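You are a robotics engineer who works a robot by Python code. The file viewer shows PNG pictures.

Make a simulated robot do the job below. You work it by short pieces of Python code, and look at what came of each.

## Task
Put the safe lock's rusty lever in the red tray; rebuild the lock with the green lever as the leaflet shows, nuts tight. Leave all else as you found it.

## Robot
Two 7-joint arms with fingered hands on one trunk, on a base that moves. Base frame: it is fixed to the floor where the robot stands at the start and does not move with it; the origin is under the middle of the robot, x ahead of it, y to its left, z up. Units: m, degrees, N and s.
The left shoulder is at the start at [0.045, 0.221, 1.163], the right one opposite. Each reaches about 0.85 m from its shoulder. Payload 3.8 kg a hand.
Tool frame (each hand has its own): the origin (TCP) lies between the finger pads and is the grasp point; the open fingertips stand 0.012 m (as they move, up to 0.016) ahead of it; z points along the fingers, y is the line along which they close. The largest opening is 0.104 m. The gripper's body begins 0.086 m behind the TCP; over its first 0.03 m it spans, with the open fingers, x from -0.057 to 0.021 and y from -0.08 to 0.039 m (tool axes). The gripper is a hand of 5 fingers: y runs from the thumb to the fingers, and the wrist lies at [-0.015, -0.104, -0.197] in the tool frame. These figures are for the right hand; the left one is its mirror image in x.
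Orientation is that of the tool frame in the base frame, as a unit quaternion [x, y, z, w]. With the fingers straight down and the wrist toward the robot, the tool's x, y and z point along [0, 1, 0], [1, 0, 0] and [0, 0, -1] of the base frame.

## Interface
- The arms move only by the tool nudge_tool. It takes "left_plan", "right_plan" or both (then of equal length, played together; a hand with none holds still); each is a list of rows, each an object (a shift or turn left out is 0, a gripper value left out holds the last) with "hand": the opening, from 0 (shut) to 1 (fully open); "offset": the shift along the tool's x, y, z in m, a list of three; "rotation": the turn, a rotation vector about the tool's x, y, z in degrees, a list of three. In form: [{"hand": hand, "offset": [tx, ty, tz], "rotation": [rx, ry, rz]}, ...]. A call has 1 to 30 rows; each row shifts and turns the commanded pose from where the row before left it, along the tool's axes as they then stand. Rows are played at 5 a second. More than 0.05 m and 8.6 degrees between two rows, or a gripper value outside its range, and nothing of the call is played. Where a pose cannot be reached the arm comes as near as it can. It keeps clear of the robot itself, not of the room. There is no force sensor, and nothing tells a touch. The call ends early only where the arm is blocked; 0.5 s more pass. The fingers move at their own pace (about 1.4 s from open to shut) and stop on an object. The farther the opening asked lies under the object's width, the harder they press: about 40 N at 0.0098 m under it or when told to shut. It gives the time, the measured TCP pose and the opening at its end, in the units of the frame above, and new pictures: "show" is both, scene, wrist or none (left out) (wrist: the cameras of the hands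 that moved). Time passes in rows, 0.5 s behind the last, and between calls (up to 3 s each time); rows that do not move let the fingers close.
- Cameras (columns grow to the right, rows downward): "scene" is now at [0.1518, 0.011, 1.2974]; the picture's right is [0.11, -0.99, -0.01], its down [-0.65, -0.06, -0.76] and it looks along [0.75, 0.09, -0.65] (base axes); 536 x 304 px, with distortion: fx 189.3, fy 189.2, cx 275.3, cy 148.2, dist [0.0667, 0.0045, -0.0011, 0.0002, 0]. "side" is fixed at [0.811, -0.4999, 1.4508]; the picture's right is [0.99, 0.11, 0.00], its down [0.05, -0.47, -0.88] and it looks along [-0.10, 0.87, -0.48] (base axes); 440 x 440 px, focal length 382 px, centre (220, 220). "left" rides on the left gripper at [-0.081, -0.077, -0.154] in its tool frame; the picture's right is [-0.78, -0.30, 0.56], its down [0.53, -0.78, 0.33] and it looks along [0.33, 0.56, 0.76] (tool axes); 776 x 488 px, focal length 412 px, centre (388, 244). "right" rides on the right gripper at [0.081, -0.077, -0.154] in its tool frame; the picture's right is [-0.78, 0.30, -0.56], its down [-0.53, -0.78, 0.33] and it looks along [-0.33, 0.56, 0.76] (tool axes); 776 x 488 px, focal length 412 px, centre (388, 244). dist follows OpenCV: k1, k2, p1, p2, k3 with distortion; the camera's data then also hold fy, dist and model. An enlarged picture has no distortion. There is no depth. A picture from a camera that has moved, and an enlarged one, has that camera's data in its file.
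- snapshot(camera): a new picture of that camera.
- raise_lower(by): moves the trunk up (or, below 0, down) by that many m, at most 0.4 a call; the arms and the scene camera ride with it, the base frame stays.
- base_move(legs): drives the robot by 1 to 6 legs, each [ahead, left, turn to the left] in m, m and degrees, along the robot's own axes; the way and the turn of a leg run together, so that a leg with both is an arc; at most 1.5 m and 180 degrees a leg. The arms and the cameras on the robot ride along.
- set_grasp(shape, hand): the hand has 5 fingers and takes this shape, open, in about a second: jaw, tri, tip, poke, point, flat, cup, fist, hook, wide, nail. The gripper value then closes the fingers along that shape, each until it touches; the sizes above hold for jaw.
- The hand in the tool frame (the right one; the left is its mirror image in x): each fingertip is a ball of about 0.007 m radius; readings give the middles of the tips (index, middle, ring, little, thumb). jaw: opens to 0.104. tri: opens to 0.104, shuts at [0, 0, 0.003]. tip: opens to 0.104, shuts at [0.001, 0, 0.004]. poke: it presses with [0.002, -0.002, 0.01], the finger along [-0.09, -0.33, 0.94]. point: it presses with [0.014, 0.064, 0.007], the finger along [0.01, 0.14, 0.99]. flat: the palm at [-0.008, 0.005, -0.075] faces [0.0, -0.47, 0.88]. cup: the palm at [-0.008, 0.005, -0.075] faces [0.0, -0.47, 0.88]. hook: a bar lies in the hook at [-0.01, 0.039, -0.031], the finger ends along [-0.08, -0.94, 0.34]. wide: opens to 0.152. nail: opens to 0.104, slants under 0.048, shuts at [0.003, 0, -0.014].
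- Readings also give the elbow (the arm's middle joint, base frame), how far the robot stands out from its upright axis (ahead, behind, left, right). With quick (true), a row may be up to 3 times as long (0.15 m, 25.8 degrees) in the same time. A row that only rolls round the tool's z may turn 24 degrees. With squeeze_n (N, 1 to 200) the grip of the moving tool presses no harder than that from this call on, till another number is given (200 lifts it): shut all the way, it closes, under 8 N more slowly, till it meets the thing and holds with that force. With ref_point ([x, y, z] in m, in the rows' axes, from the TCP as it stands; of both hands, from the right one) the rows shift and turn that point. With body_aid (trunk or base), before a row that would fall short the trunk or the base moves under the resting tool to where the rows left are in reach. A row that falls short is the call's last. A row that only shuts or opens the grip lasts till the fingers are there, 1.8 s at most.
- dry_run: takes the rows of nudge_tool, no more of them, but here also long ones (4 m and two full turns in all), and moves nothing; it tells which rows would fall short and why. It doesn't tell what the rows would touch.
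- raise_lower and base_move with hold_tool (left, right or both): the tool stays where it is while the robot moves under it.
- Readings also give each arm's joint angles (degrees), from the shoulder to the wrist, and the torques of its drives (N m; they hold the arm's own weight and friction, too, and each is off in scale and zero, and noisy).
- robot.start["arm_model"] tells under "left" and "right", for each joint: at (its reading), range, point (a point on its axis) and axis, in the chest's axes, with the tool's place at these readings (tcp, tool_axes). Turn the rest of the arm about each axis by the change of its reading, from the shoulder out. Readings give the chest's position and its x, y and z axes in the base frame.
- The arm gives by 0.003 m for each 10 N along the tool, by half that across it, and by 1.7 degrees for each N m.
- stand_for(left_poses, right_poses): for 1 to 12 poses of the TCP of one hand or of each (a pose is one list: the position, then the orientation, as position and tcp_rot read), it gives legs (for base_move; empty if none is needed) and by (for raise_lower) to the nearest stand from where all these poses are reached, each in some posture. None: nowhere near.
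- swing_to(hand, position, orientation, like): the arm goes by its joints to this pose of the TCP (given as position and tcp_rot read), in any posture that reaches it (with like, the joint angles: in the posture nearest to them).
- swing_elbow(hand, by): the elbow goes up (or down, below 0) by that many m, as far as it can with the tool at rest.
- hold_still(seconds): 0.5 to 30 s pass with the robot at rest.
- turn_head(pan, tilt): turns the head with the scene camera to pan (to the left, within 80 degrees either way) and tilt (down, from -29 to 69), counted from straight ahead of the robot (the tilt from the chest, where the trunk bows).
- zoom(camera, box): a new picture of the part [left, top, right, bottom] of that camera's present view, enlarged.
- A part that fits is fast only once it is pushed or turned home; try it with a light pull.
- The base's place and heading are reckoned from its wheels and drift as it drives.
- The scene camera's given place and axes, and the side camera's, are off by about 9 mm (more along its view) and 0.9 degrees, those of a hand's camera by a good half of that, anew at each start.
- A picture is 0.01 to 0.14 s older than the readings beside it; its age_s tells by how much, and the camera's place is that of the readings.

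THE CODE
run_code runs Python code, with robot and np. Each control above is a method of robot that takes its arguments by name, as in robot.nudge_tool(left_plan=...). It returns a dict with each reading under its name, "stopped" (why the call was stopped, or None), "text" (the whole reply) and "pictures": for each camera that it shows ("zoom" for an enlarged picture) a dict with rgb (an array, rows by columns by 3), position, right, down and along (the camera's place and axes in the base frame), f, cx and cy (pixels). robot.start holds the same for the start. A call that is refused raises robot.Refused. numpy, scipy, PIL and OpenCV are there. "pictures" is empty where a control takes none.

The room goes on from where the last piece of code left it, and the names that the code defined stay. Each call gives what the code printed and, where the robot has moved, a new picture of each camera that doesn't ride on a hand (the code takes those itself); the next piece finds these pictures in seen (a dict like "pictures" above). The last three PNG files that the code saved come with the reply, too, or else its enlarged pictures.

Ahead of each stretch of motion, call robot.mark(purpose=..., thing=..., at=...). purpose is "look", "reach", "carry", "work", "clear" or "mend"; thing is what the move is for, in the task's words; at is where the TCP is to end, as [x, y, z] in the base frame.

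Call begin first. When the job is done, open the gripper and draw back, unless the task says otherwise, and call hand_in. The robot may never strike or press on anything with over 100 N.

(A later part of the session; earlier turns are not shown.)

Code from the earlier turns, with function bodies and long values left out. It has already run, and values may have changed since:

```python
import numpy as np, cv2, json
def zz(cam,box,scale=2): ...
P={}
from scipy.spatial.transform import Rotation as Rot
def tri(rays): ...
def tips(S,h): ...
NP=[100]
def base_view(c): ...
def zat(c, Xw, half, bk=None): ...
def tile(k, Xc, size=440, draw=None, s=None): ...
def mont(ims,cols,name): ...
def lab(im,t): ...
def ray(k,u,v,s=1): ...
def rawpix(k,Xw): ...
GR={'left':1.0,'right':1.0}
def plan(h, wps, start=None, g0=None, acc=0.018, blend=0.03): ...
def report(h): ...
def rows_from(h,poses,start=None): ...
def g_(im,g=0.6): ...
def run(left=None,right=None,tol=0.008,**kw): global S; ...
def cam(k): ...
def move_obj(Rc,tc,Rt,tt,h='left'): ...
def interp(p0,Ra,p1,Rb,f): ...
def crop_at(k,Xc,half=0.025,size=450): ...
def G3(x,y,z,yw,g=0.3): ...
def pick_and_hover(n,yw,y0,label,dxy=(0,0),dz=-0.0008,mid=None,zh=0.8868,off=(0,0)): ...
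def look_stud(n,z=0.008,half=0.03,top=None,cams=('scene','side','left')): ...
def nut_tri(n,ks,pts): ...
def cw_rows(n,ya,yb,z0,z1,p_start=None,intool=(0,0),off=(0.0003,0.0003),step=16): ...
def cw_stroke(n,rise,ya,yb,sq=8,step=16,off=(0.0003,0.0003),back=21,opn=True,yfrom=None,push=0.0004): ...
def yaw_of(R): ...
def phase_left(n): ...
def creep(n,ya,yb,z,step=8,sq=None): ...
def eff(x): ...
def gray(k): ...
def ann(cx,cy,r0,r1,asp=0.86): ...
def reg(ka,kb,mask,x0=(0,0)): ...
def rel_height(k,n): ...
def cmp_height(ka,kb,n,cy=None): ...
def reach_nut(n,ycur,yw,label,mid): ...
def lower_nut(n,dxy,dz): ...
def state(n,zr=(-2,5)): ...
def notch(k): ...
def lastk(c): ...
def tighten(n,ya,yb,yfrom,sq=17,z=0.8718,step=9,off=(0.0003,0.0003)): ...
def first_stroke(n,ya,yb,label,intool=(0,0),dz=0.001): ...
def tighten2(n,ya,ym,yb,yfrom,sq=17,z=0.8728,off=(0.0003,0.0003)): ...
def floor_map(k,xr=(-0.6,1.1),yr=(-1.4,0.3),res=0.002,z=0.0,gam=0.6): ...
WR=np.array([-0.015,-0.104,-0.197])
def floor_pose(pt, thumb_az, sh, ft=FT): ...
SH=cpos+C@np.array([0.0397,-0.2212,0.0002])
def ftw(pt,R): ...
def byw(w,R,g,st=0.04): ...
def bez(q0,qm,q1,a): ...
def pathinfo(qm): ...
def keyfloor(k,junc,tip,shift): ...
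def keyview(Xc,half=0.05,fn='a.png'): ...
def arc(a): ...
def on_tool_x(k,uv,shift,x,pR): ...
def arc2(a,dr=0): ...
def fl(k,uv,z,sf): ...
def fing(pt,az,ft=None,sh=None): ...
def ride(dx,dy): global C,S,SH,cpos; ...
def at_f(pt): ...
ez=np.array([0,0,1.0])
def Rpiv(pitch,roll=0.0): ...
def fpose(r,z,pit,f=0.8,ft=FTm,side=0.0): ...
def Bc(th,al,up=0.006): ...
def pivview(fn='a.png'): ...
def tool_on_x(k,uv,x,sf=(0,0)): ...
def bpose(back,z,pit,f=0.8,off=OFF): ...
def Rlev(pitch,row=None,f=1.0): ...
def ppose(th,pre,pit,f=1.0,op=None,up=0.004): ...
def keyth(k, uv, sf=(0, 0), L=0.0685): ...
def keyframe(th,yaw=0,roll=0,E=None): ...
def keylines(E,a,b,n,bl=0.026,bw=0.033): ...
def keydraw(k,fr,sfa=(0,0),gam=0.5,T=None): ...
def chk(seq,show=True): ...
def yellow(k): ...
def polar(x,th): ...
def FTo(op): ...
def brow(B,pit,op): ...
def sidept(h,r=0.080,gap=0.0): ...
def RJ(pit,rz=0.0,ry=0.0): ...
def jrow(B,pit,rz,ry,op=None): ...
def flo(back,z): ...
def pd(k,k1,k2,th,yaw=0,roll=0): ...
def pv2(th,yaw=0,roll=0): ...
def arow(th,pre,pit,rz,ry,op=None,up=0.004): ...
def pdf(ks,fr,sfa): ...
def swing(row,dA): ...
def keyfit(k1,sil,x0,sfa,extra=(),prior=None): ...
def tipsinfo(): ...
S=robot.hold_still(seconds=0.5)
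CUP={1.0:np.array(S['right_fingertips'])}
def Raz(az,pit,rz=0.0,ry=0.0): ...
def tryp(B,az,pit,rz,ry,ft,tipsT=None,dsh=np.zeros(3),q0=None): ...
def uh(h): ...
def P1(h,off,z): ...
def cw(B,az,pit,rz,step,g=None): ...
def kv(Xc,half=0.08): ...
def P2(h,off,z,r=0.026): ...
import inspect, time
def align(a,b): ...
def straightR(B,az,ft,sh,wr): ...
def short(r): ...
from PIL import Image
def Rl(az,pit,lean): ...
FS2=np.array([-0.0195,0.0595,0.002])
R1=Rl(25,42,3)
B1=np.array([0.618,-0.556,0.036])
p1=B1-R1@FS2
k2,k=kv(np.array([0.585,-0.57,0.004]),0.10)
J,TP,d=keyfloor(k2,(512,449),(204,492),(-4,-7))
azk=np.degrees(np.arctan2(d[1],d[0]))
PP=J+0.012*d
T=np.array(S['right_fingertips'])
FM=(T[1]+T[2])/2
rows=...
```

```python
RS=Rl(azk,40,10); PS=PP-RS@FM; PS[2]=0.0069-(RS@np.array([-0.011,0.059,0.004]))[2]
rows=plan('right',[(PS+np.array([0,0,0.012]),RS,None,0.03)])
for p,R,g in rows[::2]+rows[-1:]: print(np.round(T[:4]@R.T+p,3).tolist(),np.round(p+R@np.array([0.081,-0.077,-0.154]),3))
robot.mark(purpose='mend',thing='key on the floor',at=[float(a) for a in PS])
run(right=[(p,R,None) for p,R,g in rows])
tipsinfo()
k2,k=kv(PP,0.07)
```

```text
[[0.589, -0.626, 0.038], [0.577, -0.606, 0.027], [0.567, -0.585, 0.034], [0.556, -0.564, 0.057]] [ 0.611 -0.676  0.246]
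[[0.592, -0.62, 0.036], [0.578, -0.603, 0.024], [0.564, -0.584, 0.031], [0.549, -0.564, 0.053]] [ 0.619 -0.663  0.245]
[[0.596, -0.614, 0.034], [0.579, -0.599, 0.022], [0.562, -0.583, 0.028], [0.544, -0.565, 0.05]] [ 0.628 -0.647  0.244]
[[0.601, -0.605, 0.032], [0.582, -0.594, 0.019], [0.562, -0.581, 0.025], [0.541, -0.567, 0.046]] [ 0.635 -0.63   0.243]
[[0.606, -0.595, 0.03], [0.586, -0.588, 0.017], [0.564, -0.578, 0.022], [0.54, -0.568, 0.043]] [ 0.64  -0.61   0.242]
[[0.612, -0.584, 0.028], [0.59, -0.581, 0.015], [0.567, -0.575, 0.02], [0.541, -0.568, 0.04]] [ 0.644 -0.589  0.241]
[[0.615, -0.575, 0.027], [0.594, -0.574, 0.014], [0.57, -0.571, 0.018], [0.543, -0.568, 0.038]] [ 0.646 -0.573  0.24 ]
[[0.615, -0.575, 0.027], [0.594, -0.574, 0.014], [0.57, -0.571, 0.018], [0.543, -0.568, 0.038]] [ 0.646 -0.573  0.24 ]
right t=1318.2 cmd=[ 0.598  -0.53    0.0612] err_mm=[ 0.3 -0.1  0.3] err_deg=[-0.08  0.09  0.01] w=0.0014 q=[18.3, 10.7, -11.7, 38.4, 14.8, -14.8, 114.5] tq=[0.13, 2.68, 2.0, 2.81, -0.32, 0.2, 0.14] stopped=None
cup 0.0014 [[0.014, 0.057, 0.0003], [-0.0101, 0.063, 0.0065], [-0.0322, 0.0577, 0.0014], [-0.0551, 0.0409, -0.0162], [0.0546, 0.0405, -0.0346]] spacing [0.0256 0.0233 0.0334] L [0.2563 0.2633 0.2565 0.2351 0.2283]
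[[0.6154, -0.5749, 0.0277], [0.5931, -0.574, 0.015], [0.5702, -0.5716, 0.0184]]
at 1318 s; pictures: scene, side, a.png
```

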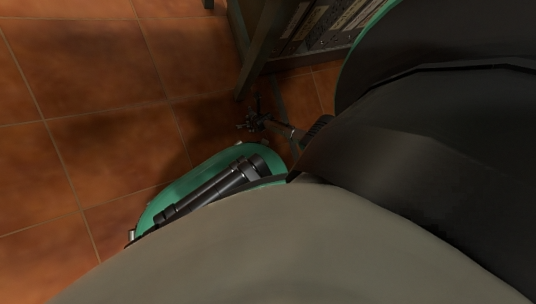

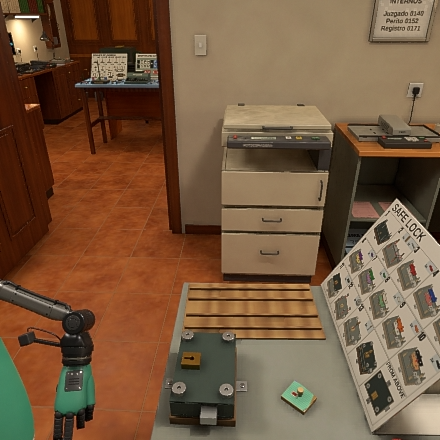

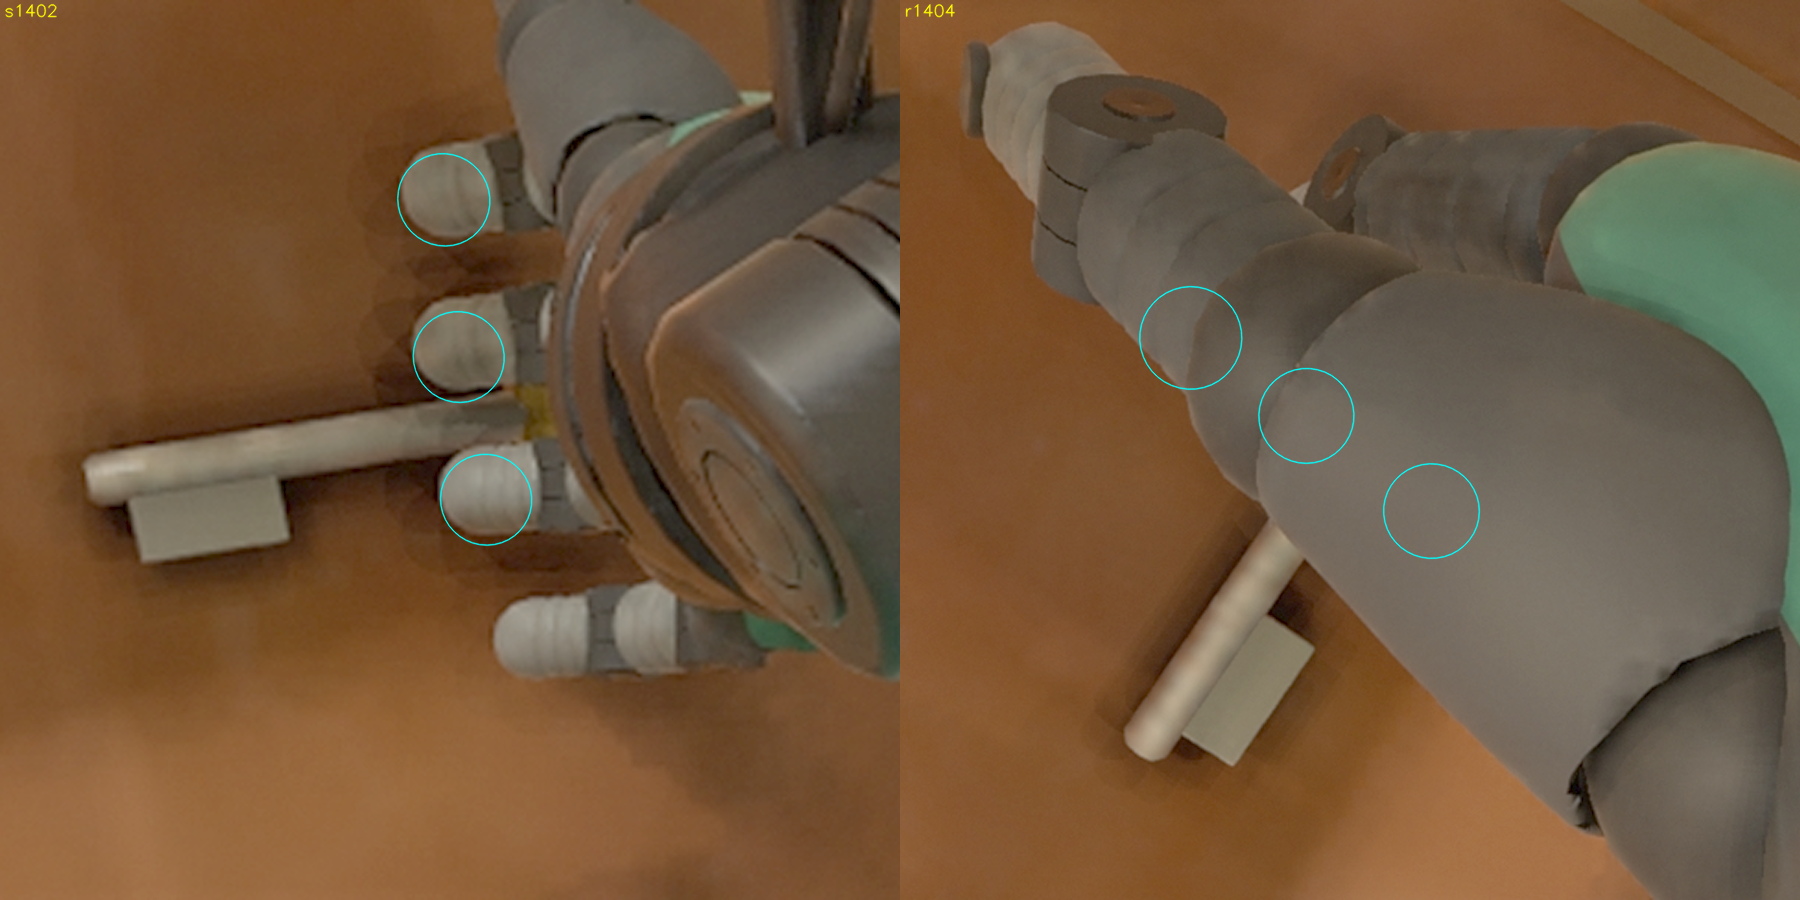

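```python
def snap2(Xc,half=0.06,size=450,txt=''):
    out=[]
    for c in ('scene','right'):
        k=zat(c,Xc,half); im=np.ascontiguousarray(g_(tile(k,None,size),0.55)); lab(im,k+' '+txt); out.append(im)
    return out
ims=[]
run(right=[(PS+ez*z,RS,None) for z in (0.008,0.005,0.0025,0.0)])
tipsinfo(); print(np.round(tips(S,'right')[:3],4).tolist()); ims+=snap2(PP+0.01*d,txt='down')
S=robot.set_grasp(shape='jaw',hand='right'); GR['right']=1.0; report('right'); tipsinfo(); print(np.round(tips(S,'right')[:3],4).tolist())
ims+=snap2(PP+0.01*d,txt='jaw')
run(right=[(PS+ez*z,RS,None) for z in (0.002,0.006,0.012,0.016)])
tipsinfo(); ims+=snap2(PP+0.01*d+ez*0.01,txt='lift')
for i in range(3):
    S=robot.hold_still(seconds=1.0); print(S['time']); tipsinfo(); ims+=snap2(PP+0.01*d+ez*0.01,txt=str(S['time']))
mont(ims,4,'a.png')
```

```text
right t=1319.5 cmd=[ 0.598  -0.53    0.0492] err_mm=[ 3.1 -7.1  0.3] err_deg=[-1.49  0.47 -0.36] w=0.0 q=[23.4, 9.4, -11.8, 28.6, 14.7, -11.3, 113.6] tq=[1.86, -1.01, 0.75, 1.76, 0.05, 0.23, 0.07] stopped=None
cup 0.0 [[0.014, 0.057, 0.0003], [-0.0087, 0.0564, 0.0082], [-0.0332, 0.0566, 0.001], [-0.0551, 0.0409, -0.0162], [0.0546, 0.0405, -0.0346]] spacing [0.024  0.0255 0.032 ] L [0.2563 0.2605 0.2556 0.2351 0.2283]
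[[0.6176, -0.5829, 0.0167], [0.5967, -0.576, 0.0071], [0.5713, -0.5788, 0.0085]]
right t=1320.4 cmd=[ 0.598  -0.53    0.0492] err_mm=[ 0.9 -3.6 -0.3] err_deg=[-1.39  0.9  -0.19] w=0.101 q=[23.9, 9.4, -12.7, 28.1, 15.9, -11.3, 113.1] tq=[1.82, 2.11, 1.0, 2.77, 0.04, 0.77, 0.06] stopped=None
jaw 0.101 [[0.0061, 0.0578, 0.0029], [-0.0094, 0.0572, 0.0043], [-0.0308, 0.0581, 0.0002], [-0.0452, 0.0548, -0.0177], [0.0049, -0.057, 0.0033]] spacing [0.0156 0.0218 0.0232] L [0.258  0.258  0.2558 0.2414 0.2067]
[[0.608, -0.5777, 0.0121], [0.593, -0.5754, 0.0089], [0.5712, -0.5771, 0.0081]]
right t=1321.8 cmd=[ 0.598  -0.53    0.0652] err_mm=[1.9 0.6 0.6] err_deg=[-0.05  0.1  -0.35] w=0.1043 q=[16.4, 11.9, -13.1, 42.2, 13.3, -16.3, 118.2] tq=[0.56, 4.1, 1.95, 2.83, -0.1, 0.51, 0.04] stopped=None
jaw 0.1043 [[0.0061, 0.0578, 0.0029], [-0.0105, 0.0588, 0.0041], [-0.0272, 0.061, 0.0003], [-0.0434, 0.0568, -0.019], [-0.0001, -0.0587, 0.0023]] spacing [0.0167 0.0173 0.0255] L [0.258  0.2588 0.2575 0.2416 0.2049]
1322.9
jaw 0.1039 [[0.0061, 0.0578, 0.0029], [-0.0105, 0.0588, 0.0041], [-0.0275, 0.0601, 0.0], [-0.0434, 0.0568, -0.019], [-0.0001, -0.0587, 0.0023]] spacing [0.0167 0.0175 0.025 ] L [0.258  0.2588 0.2567 0.2416 0.2049]
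1324.0
jaw 0.1042 [[0.0061, 0.0578, 0.0029], [-0.0105, 0.0588, 0.0041], [-0.0275, 0.0601, 0.0], [-0.0434, 0.0568, -0.019], [-0.0001, -0.0587, 0.0023]] spacing [0.0167 0.0175 0.025 ] L [0.258  0.2588 0.2567 0.2416 0.2049]
1325.0
jaw 0.1042 [[0.0061, 0.0578, 0.0029], [-0.0105, 0.0588, 0.0041], [-0.0275, 0.0601, 0.0], [-0.0434, 0.0568, -0.019], [-0.0001, -0.0587, 0.0023]] spacing [0.0167 0.0175 0.025 ] L [0.258  0.2588 0.2567 0.2416 0.2049]
at 1325 s; pictures: scene, side, a.png
```

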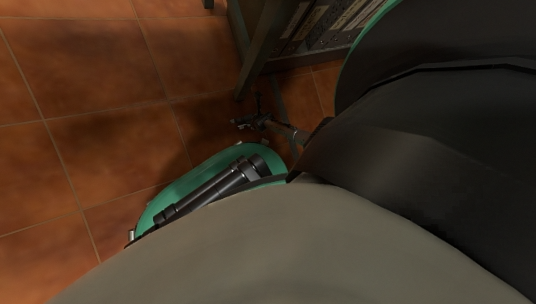

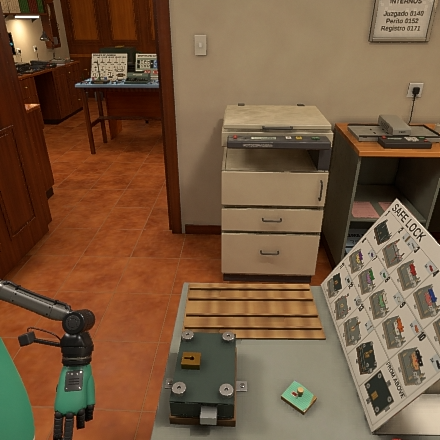

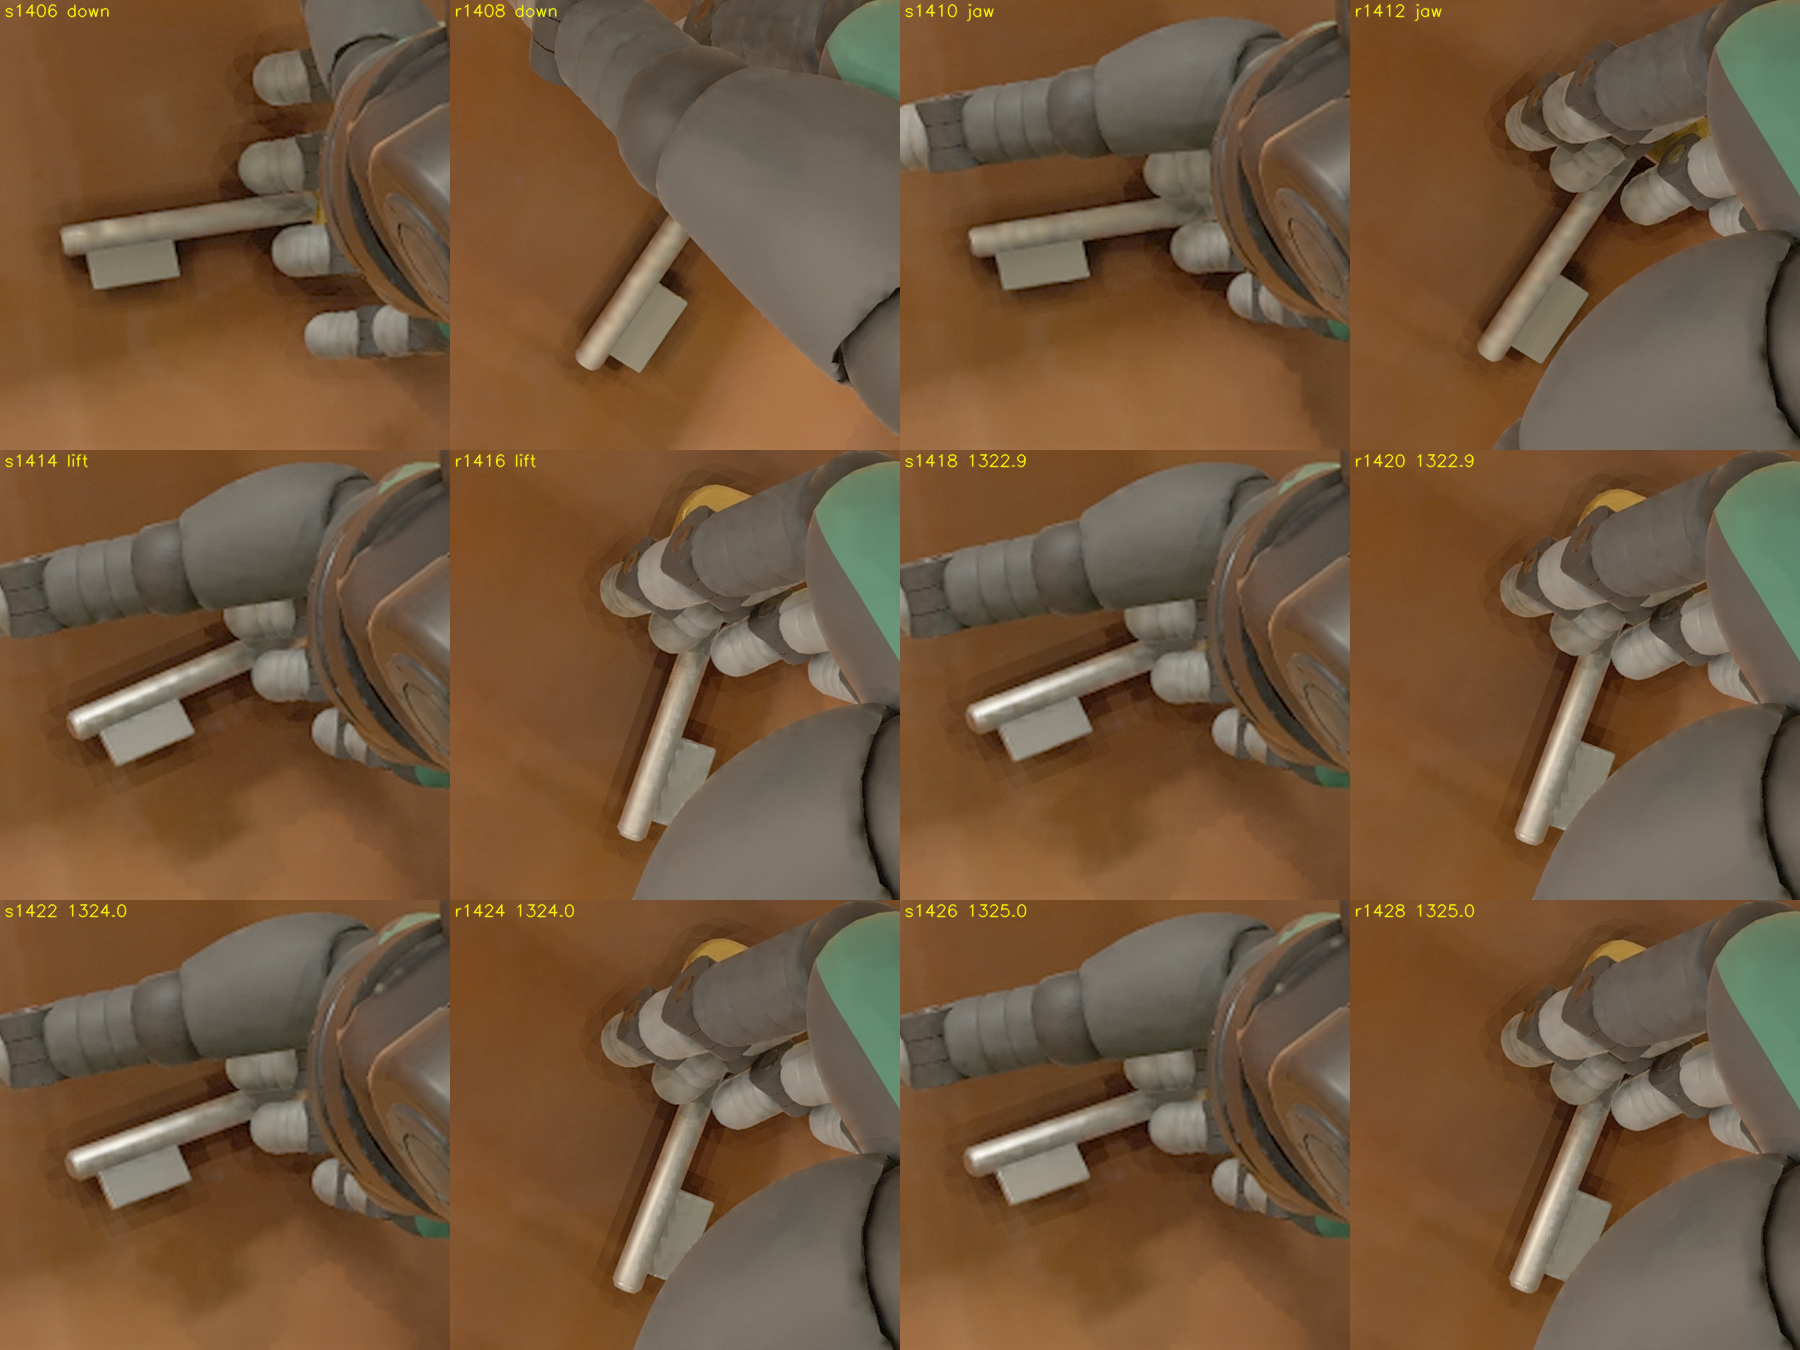

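```python
k2,k=kv(PP+0.012*d+ez*0.005,0.06); tipsinfo(); print(S['time'])
```

```text
[[0.6094, -0.5728, 0.028], [0.5934, -0.5716, 0.0236], [0.576, -0.574, 0.023]]
jaw 0.1042 [[0.0061, 0.0578, 0.0029], [-0.0105, 0.0588, 0.0041], [-0.0275, 0.0601, 0.0], [-0.0434, 0.0568, -0.019], [-0.0001, -0.0587, 0.0023]] spacing [0.0167 0.0175 0.025 ] L [0.258  0.2588 0.2567 0.2416 0.2049]
1325.0
at 1325 s; pictures: a.png
```

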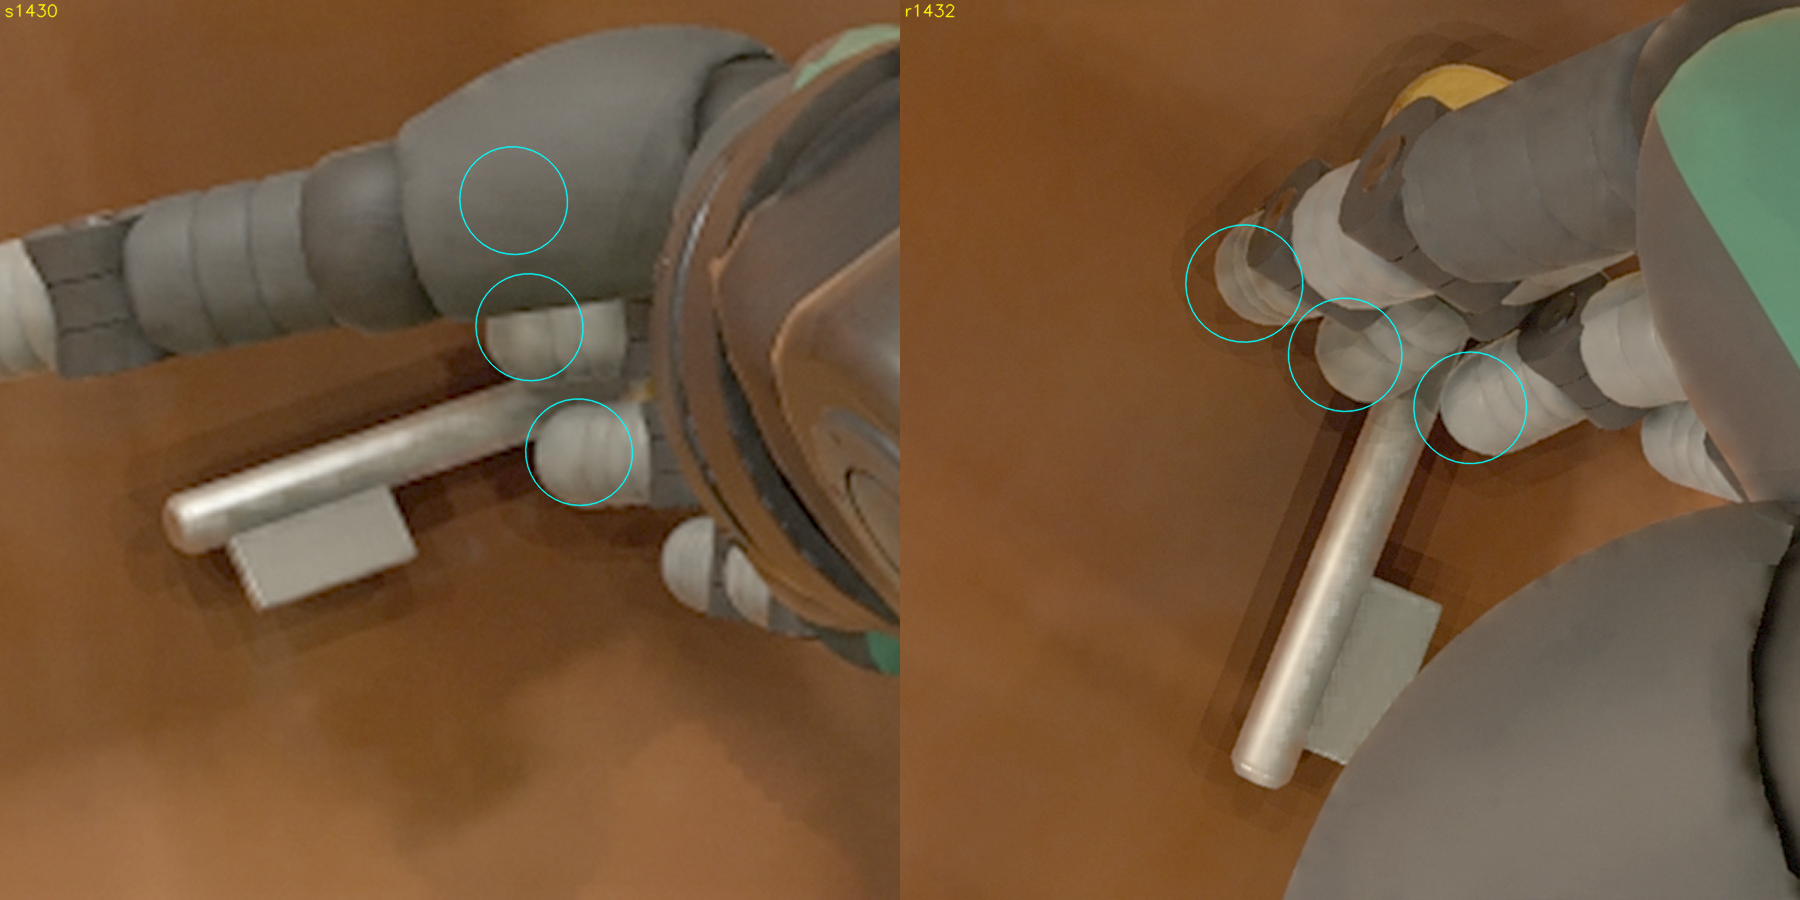

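```python
def tri2(a,b,sa=(2,0),sb=(20,0)):
    return tri([ray(k2,a[0]-sa[0],a[1]-sa[1]),ray(k,b[0]-sb[0],b[1]-sb[1])])
try:
    print(tri2((175,525),(358,772))); print(tri2((415,552),(541,603))); print(tri2((388,487),(474,578)))
except Exception as e: print(e)
for kk in (k2,k): print(P[kk]['position'],P[kk]['f'])
```

```text
(array([ 0.5774, -0.5192,  0.0247]), [0.0002444531394174496, 0.0002444531394174523])
(array([ 0.5677, -0.5493,  0.0222]), [0.00015990496037793928, 0.00015990496037817246])
(array([ 0.5769, -0.5479,  0.0222]), [3.5738161631749007e-06, 3.573816162897043e-06])
[ 0.473  -0.3438  0.9364] 7116.176470588236
[ 0.6479 -0.5753  0.244 ] 1801.6598360655737
at 1325 s; pictures: none, as the robot has not moved
```

```python
kn=zat('right',PP+0.01*d+ez*0.01,0.06); tile(kn,None,450)
def flow(ka,kb,box):
    A=cv2.cvtColor(np.asarray(P[ka]['rgb']).astype(np.uint8),cv2.COLOR_RGB2GRAY).astype(np.float32); B=cv2.cvtColor(np.asarray(P[kb]['rgb']).astype(np.uint8),cv2.COLOR_RGB2GRAY).astype(np.float32)
    x0,y0,x1,y1=box; t=A[y0:y1,x0:x1]; m=20; xa,ya=max(x0-m,0),max(y0-m,0)
    s=B[ya:y1+m,xa:x1+m]; u=4
    r=cv2.matchTemplate(cv2.resize(s,None,fx=u,fy=u,interpolation=cv2.INTER_CUBIC),cv2.resize(t,None,fx=u,fy=u,interpolation=cv2.INTER_CUBIC),cv2.TM_CCOEFF_NORMED)
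    _,mx,_,loc=cv2.minMaxLoc(r); return (loc[0]/u+xa-x0,loc[1]/u+ya-y0,round(mx,3))
for kb in ('r1416','r1420','r1424','r1428',kn):
    print(kb,round(P[kb]['cx'],1),round(P[kb]['cy'],1),'tip',flow('r1428',kb,(150,355,200,405)),'bitcorner',flow('r1428',kb,(235,280,275,320)),'bow',flow('r1428',kb,(240,25,300,52)),'ring',flow('r1428',kb,(260,180,310,235)))
print(P[kn]['f']/0.23/1000,'px/mm')
print({k_:v for k_,v in P[kn].items() if k_!='rgb'})
```

```text
r1416 150.2 204.7 tip (8.25, -1.5, 0.986) bitcorner (4.0, -3.75, 0.986) bow (-4.5, -5.5, 0.974) ring (-0.5, -3.75, 0.99)
r1420 150.2 204.7 tip (5.0, 2.25, 0.992) bitcorner (3.0, 0.25, 0.99) bow (-1.75, -1.0, 0.988) ring (0.75, -1.0, 0.984)
r1424 151.2 204.7 tip (3.25, 0.0, 0.993) bitcorner (2.25, -1.0, 0.992) bow (1.0, -1.5, 0.992) ring (1.0, -1.25, 0.991)
r1428 151.2 204.7 tip (0.0, 0.0, 1.0) bitcorner (0.0, 0.0, 1.0) bow (0.0, 0.0, 1.0) ring (0.0, 0.0, 1.0)
r1434 151.2 204.7 tip (0.0, 0.0, 1.0) bitcorner (0.0, 0.0, 0.999) bow (0.0, 0.0, 0.999) ring (0.0, 0.0, 0.999)
3.8240377761938698 px/mm
{'position': array([ 0.6479, -0.5753,  0.244 ]), 'right': array([-0.8462, -0.5233,  0.1001]), 'down': array([-0.507 ,  0.8487,  0.1507]), 'along': array([-0.1637,  0.0768, -0.9835]), 'f': 879.52868852459, 'cx': 151.2008196721311, 'cy': 204.71311475409834, 'age_s': 0.037}
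at 1325 s; pictures: 2322_zoom.png
```

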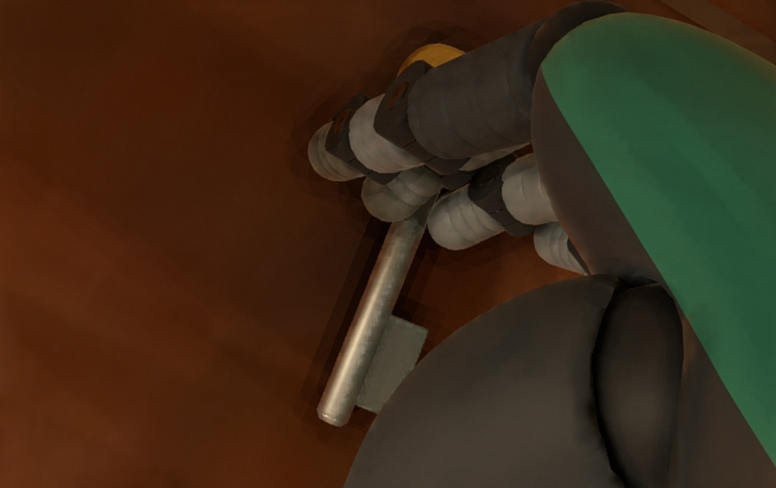

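```python
bk=base_view('right'); u_,v_,dz_=rawpix(bk,PP+0.02*d+ez*0.018); BOXR=[int(u_-110),int(v_-100),int(u_+110),int(v_+100)]; print(BOXR)
SEQ=[]
def grab():
    p=zz('right',BOXR); NP[0]+=1; kk='r'+str(NP[0]); P[kk]=p; SEQ.append((S['time'],kk)); return kk
grab()
for i in range(2):
    S=robot.hold_still(seconds=1.5); grab(); tipsinfo()
ims=[np.ascontiguousarray(g_(np.asarray(P[kk]['rgb']).astype(np.uint8),0.55)) for t,kk in SEQ]
print(ims[0].shape,[t for t,kk in SEQ])
A=cv2.cvtColor(ims[0],cv2.COLOR_RGB2GRAY); B_=cv2.cvtColor(ims[-1],cv2.COLOR_RGB2GRAY)
mont([ims[0],ims[-1],np.dstack([A,B_,B_])],2,'a.png')
```

```text
[304, 170, 524, 370]
jaw 0.1042 [[0.0061, 0.0578, 0.0029], [-0.0105, 0.0588, 0.0041], [-0.0275, 0.0601, 0.0], [-0.0434, 0.0568, -0.019], [-0.0001, -0.0587, 0.0023]] spacing [0.0167 0.0175 0.025 ] L [0.258  0.2588 0.2567 0.2416 0.2049]
jaw 0.1042 [[0.0061, 0.0578, 0.0029], [-0.0105, 0.0588, 0.0041], [-0.0275, 0.0601, 0.0], [-0.0434, 0.0568, -0.019], [-0.0001, -0.0587, 0.0023]] spacing [0.0167 0.0175 0.025 ] L [0.258  0.2588 0.2567 0.2416 0.2049]
(488, 776, 3) [1325.0, 1326.5, 1328.0]
at 1328 s; pictures: scene, side, a.png
```

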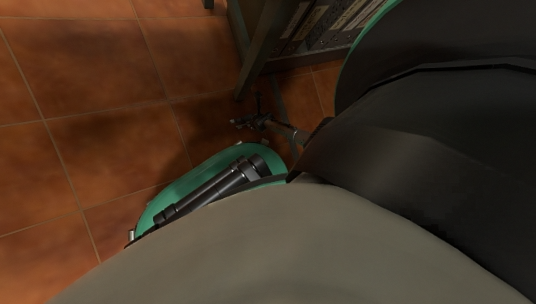

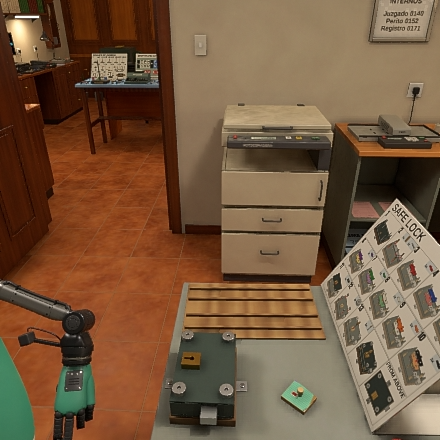

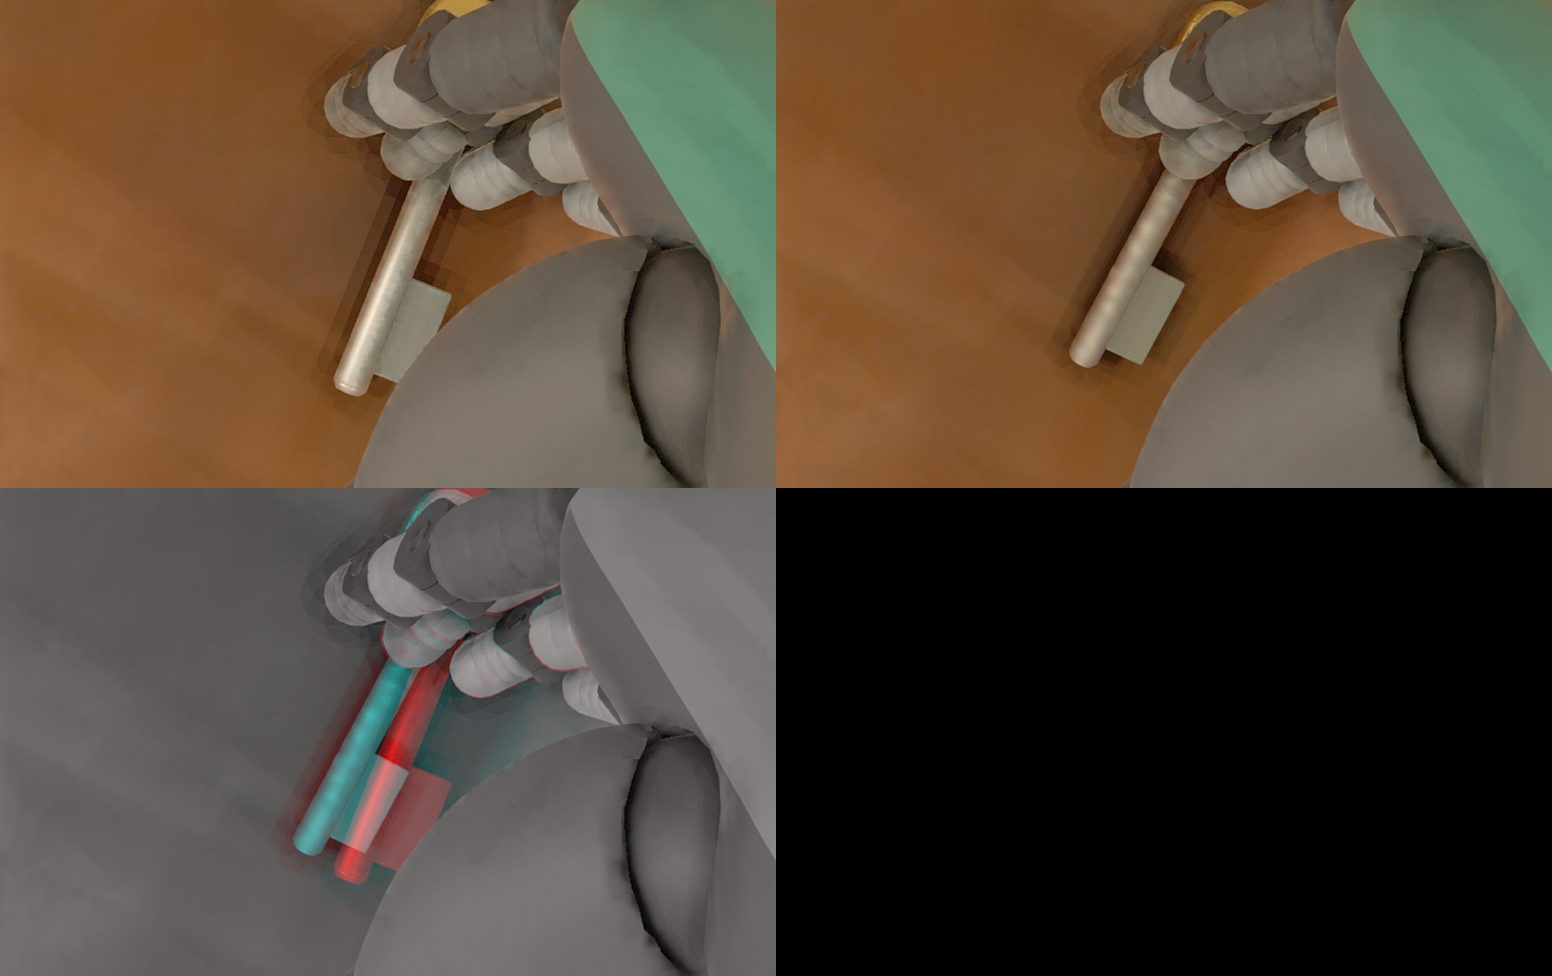

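```python
Image.fromarray(ims[1]).save('b.png')
k2,k=kv(PP+0.012*d,0.07)
```

```text
[[0.6093, -0.5729, 0.028], [0.5933, -0.5717, 0.0236], [0.5759, -0.574, 0.023]]
at 1328 s; pictures: b.png, a.png
```

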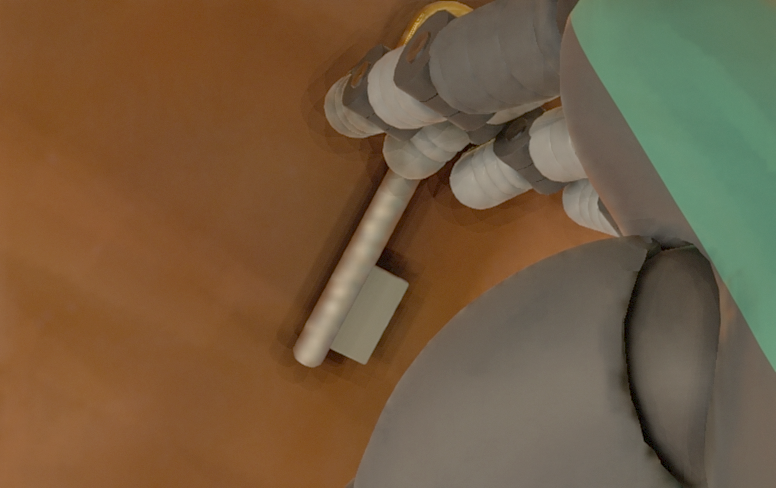

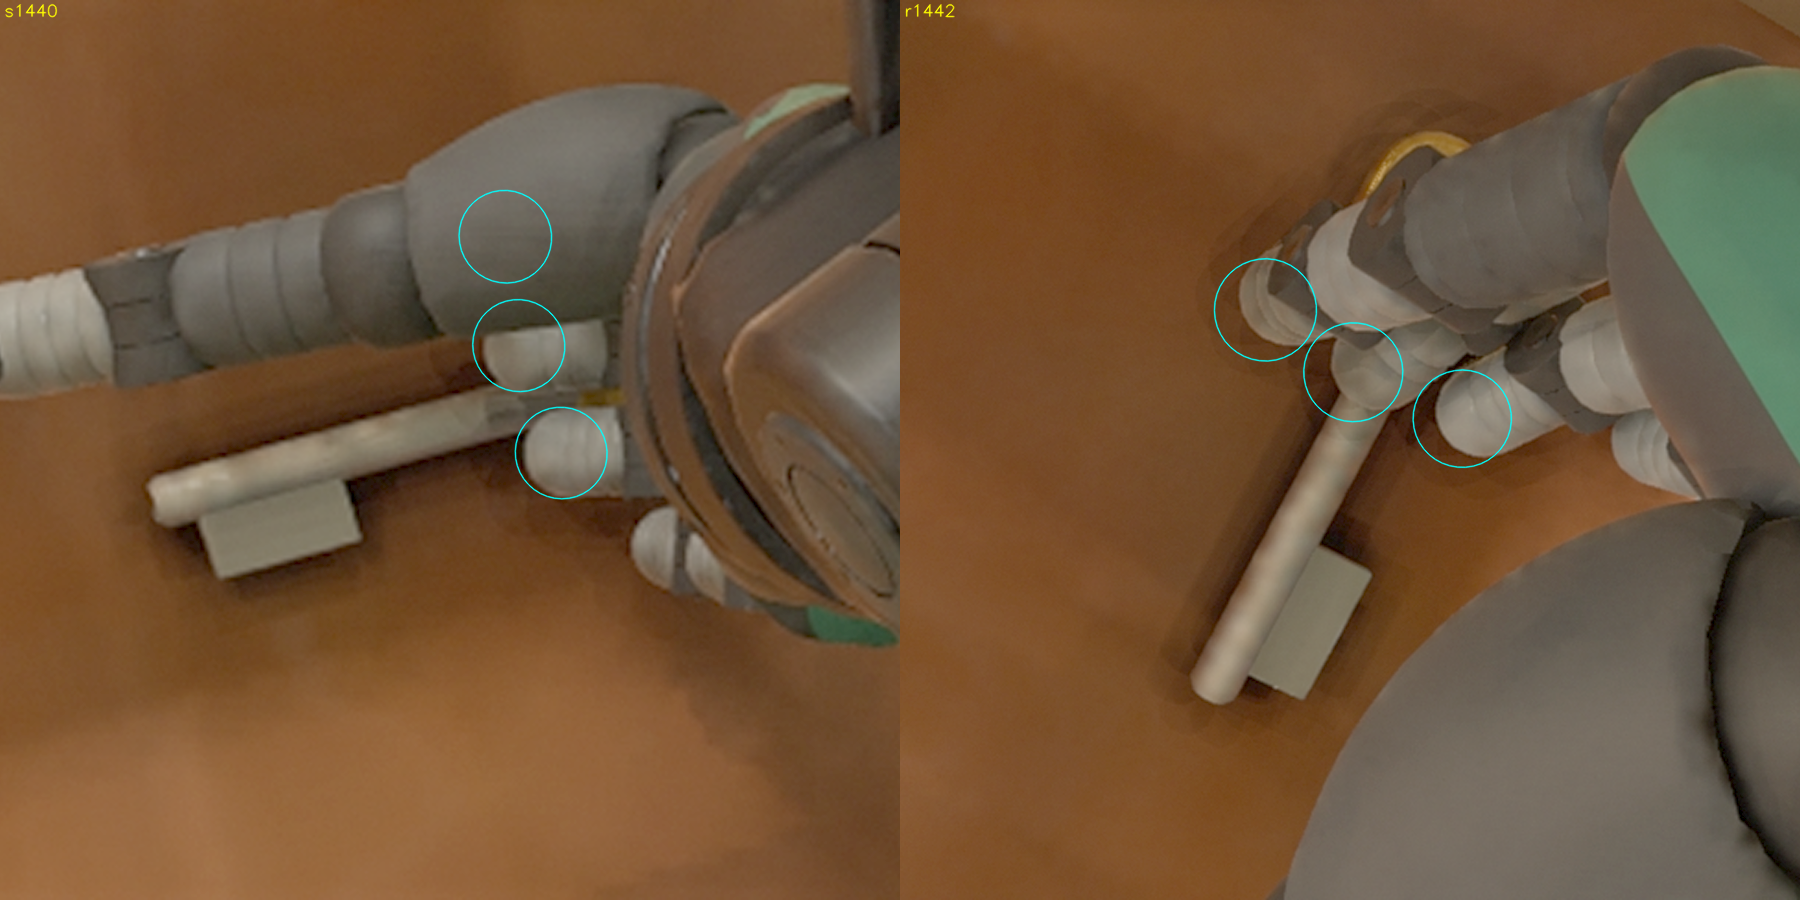

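```python
kn2=zat('right',PP+0.01*d+ez*0.01,0.06); tile(kn2,None,450)
for kb in ('r1412','r1416','r1420','r1424','r1428',kn2):
    ref=flow('r1428',kb,(385,20,430,120))
    print(kb,'palm',ref,'index',flow('r1428',kb,(148,115,185,168)),'middle',flow('r1428',kb,(196,160,235,200)),'ring',flow('r1428',kb,(265,190,305,235)),'little',flow('r1428',kb,(356,208,385,245)))
ims=[cv2.resize(np.ascontiguousarray(g_(np.asarray(P[kb]['rgb']).astype(np.uint8),0.55))[100:280,150:330],(600,600),interpolation=cv2.INTER_CUBIC) for kb in ('r1412','r1416','r1420','r1424','r1428',kn2)]
mont(ims,3,'a.png')
```

```text
r1412 palm (0.0, -13.75, 0.985) index (4.5, -16.0, 0.958) middle (-1.0, -13.25, 0.875) ring (10.25, -5.25, 0.912) little (-0.5, -7.5, 0.948)
r1416 palm (-1.0, 0.0, 0.988) index (-1.0, 0.0, 0.961) middle (-1.5, -0.25, 0.954) ring (-0.75, -4.0, 0.991) little (-1.25, -0.5, 0.982)
r1420 palm (-1.0, 0.0, 0.987) index (-1.0, 0.0, 0.962) middle (-0.5, 0.0, 0.969) ring (0.5, -1.0, 0.992) little (-1.25, -0.5, 0.988)
r1424 palm (0.0, 0.0, 0.995) index (0.0, 0.0, 0.998) middle (1.25, -0.25, 0.964) ring (0.75, -1.25, 0.992) little (0.0, -0.25, 0.994)
r1428 palm (0.0, 0.0, 1.0) index (0.0, 0.0, 1.0) middle (0.0, 0.0, 0.999) ring (0.0, 0.0, 1.0) little (0.0, 0.0, 1.0)
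r1444 palm (0.75, -1.75, 0.988) index (-0.25, -1.25, 0.964) middle (1.5, -1.75, 0.938) ring (0.25, -1.75, 0.988) little (0.75, -1.0, 0.989)
at 1328 s; pictures: a.png
```

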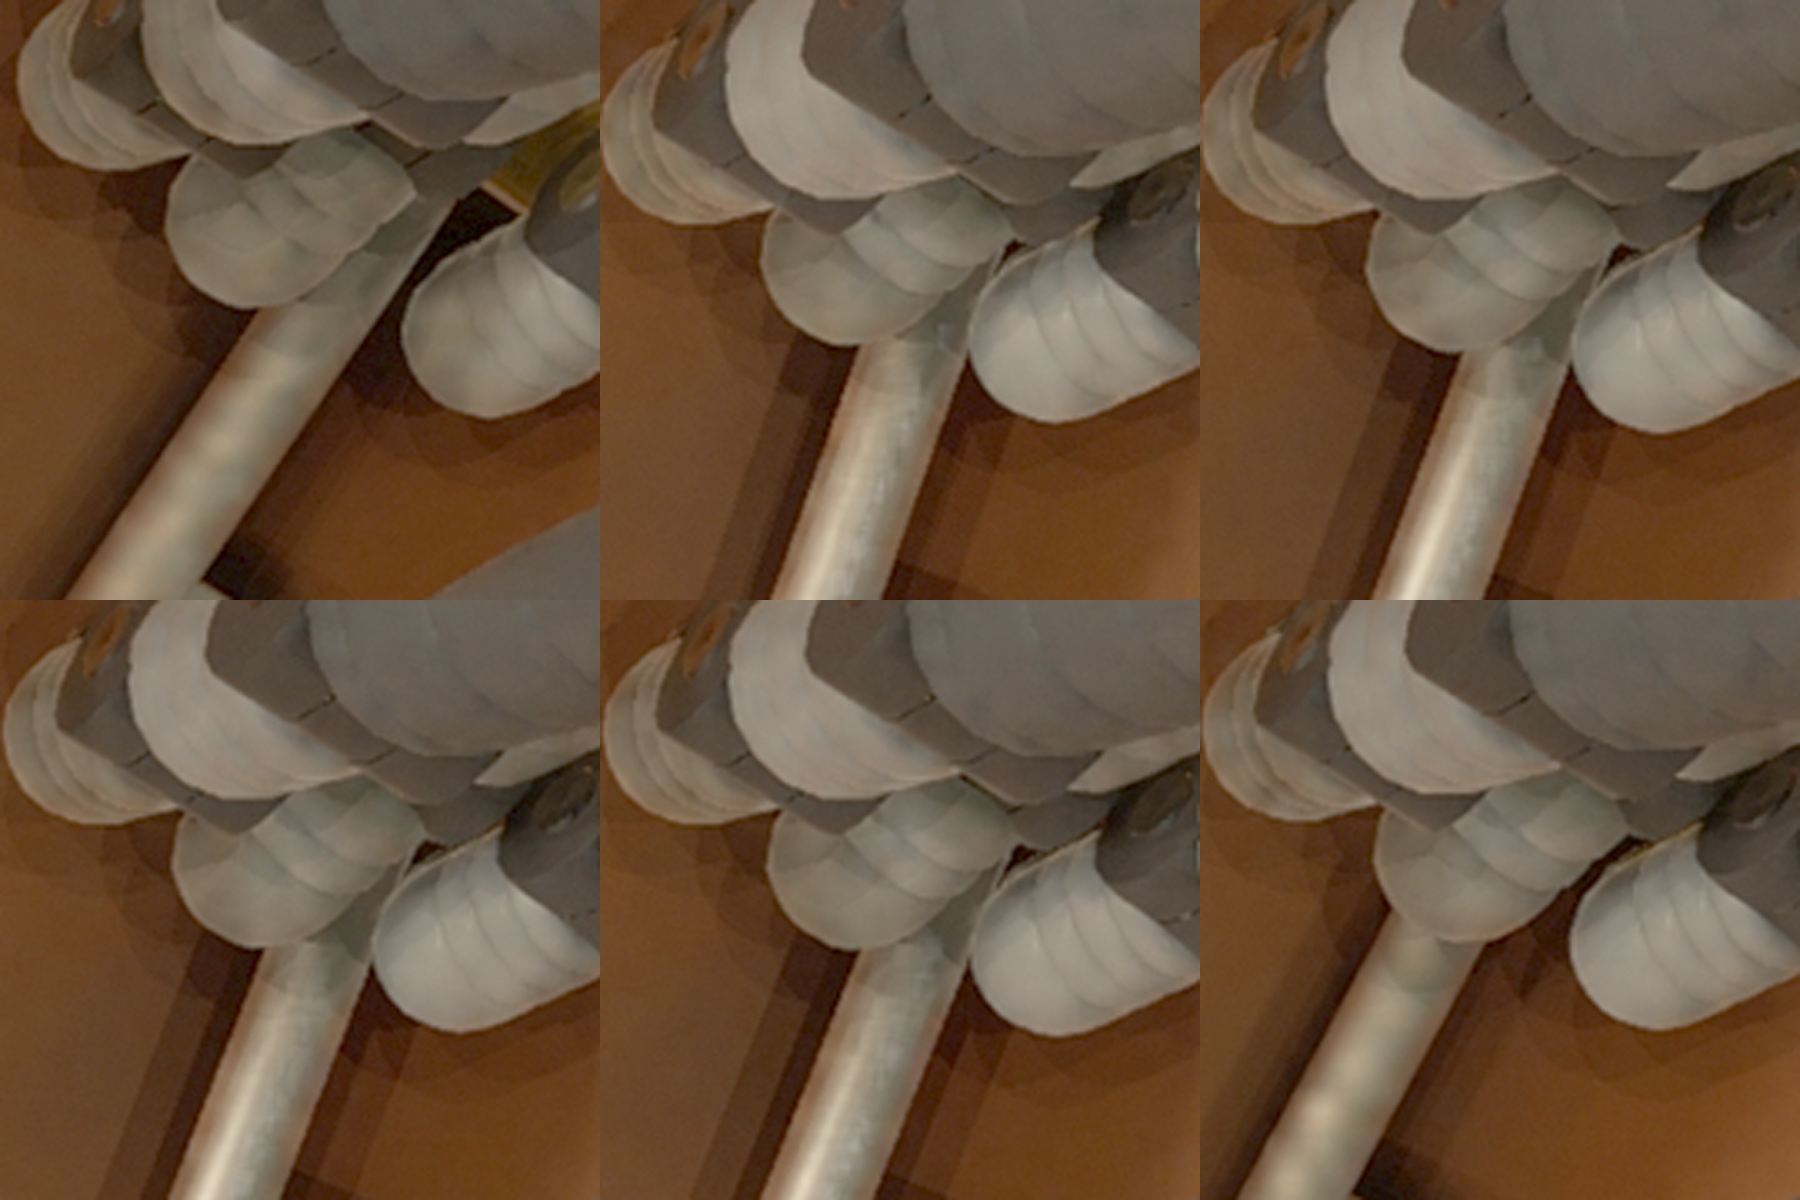

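```python
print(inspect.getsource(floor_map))
p0=robot.start['pictures']['scene']; P['s_0']=p0
Image.fromarray(cv2.resize(np.ascontiguousarray(g_(np.asarray(p0['rgb']).astype(np.uint8),0.8)),None,fx=3,fy=3,interpolation=cv2.INTER_CUBIC)).save('a.png')
print([ (kk,np.round(P[kk]['position'],2).tolist(),np.round(P[kk]['along'],2).tolist()) for kk in P if kk.startswith('s') and P[kk]['rgb'].shape[:2]==(304,536) and P[kk]['f']<200][::25])
```

```text
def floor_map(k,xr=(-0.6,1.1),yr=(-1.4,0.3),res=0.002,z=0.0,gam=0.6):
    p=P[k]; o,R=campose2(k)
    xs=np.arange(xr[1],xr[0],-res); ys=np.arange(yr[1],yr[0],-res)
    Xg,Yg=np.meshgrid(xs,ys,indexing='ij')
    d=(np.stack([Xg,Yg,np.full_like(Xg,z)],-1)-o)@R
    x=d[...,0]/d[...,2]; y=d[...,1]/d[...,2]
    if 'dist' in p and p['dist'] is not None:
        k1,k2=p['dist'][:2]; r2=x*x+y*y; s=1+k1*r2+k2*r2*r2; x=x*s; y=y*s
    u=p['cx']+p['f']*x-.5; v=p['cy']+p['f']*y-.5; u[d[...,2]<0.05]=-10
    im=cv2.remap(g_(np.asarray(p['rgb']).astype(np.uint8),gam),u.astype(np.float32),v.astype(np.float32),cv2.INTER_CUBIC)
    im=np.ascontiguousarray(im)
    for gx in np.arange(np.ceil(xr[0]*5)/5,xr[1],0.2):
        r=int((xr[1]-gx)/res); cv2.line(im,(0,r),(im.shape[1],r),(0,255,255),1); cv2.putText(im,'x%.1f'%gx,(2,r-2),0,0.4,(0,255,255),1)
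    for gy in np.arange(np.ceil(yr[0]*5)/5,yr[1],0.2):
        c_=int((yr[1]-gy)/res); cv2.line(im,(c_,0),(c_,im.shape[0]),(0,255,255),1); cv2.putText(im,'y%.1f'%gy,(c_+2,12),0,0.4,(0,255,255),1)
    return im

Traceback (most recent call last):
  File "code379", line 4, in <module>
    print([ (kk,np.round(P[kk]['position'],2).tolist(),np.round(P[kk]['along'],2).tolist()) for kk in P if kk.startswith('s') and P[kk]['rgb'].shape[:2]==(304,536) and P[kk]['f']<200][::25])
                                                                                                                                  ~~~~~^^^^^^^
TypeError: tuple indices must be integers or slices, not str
at 1328 s; pictures: a.png
```

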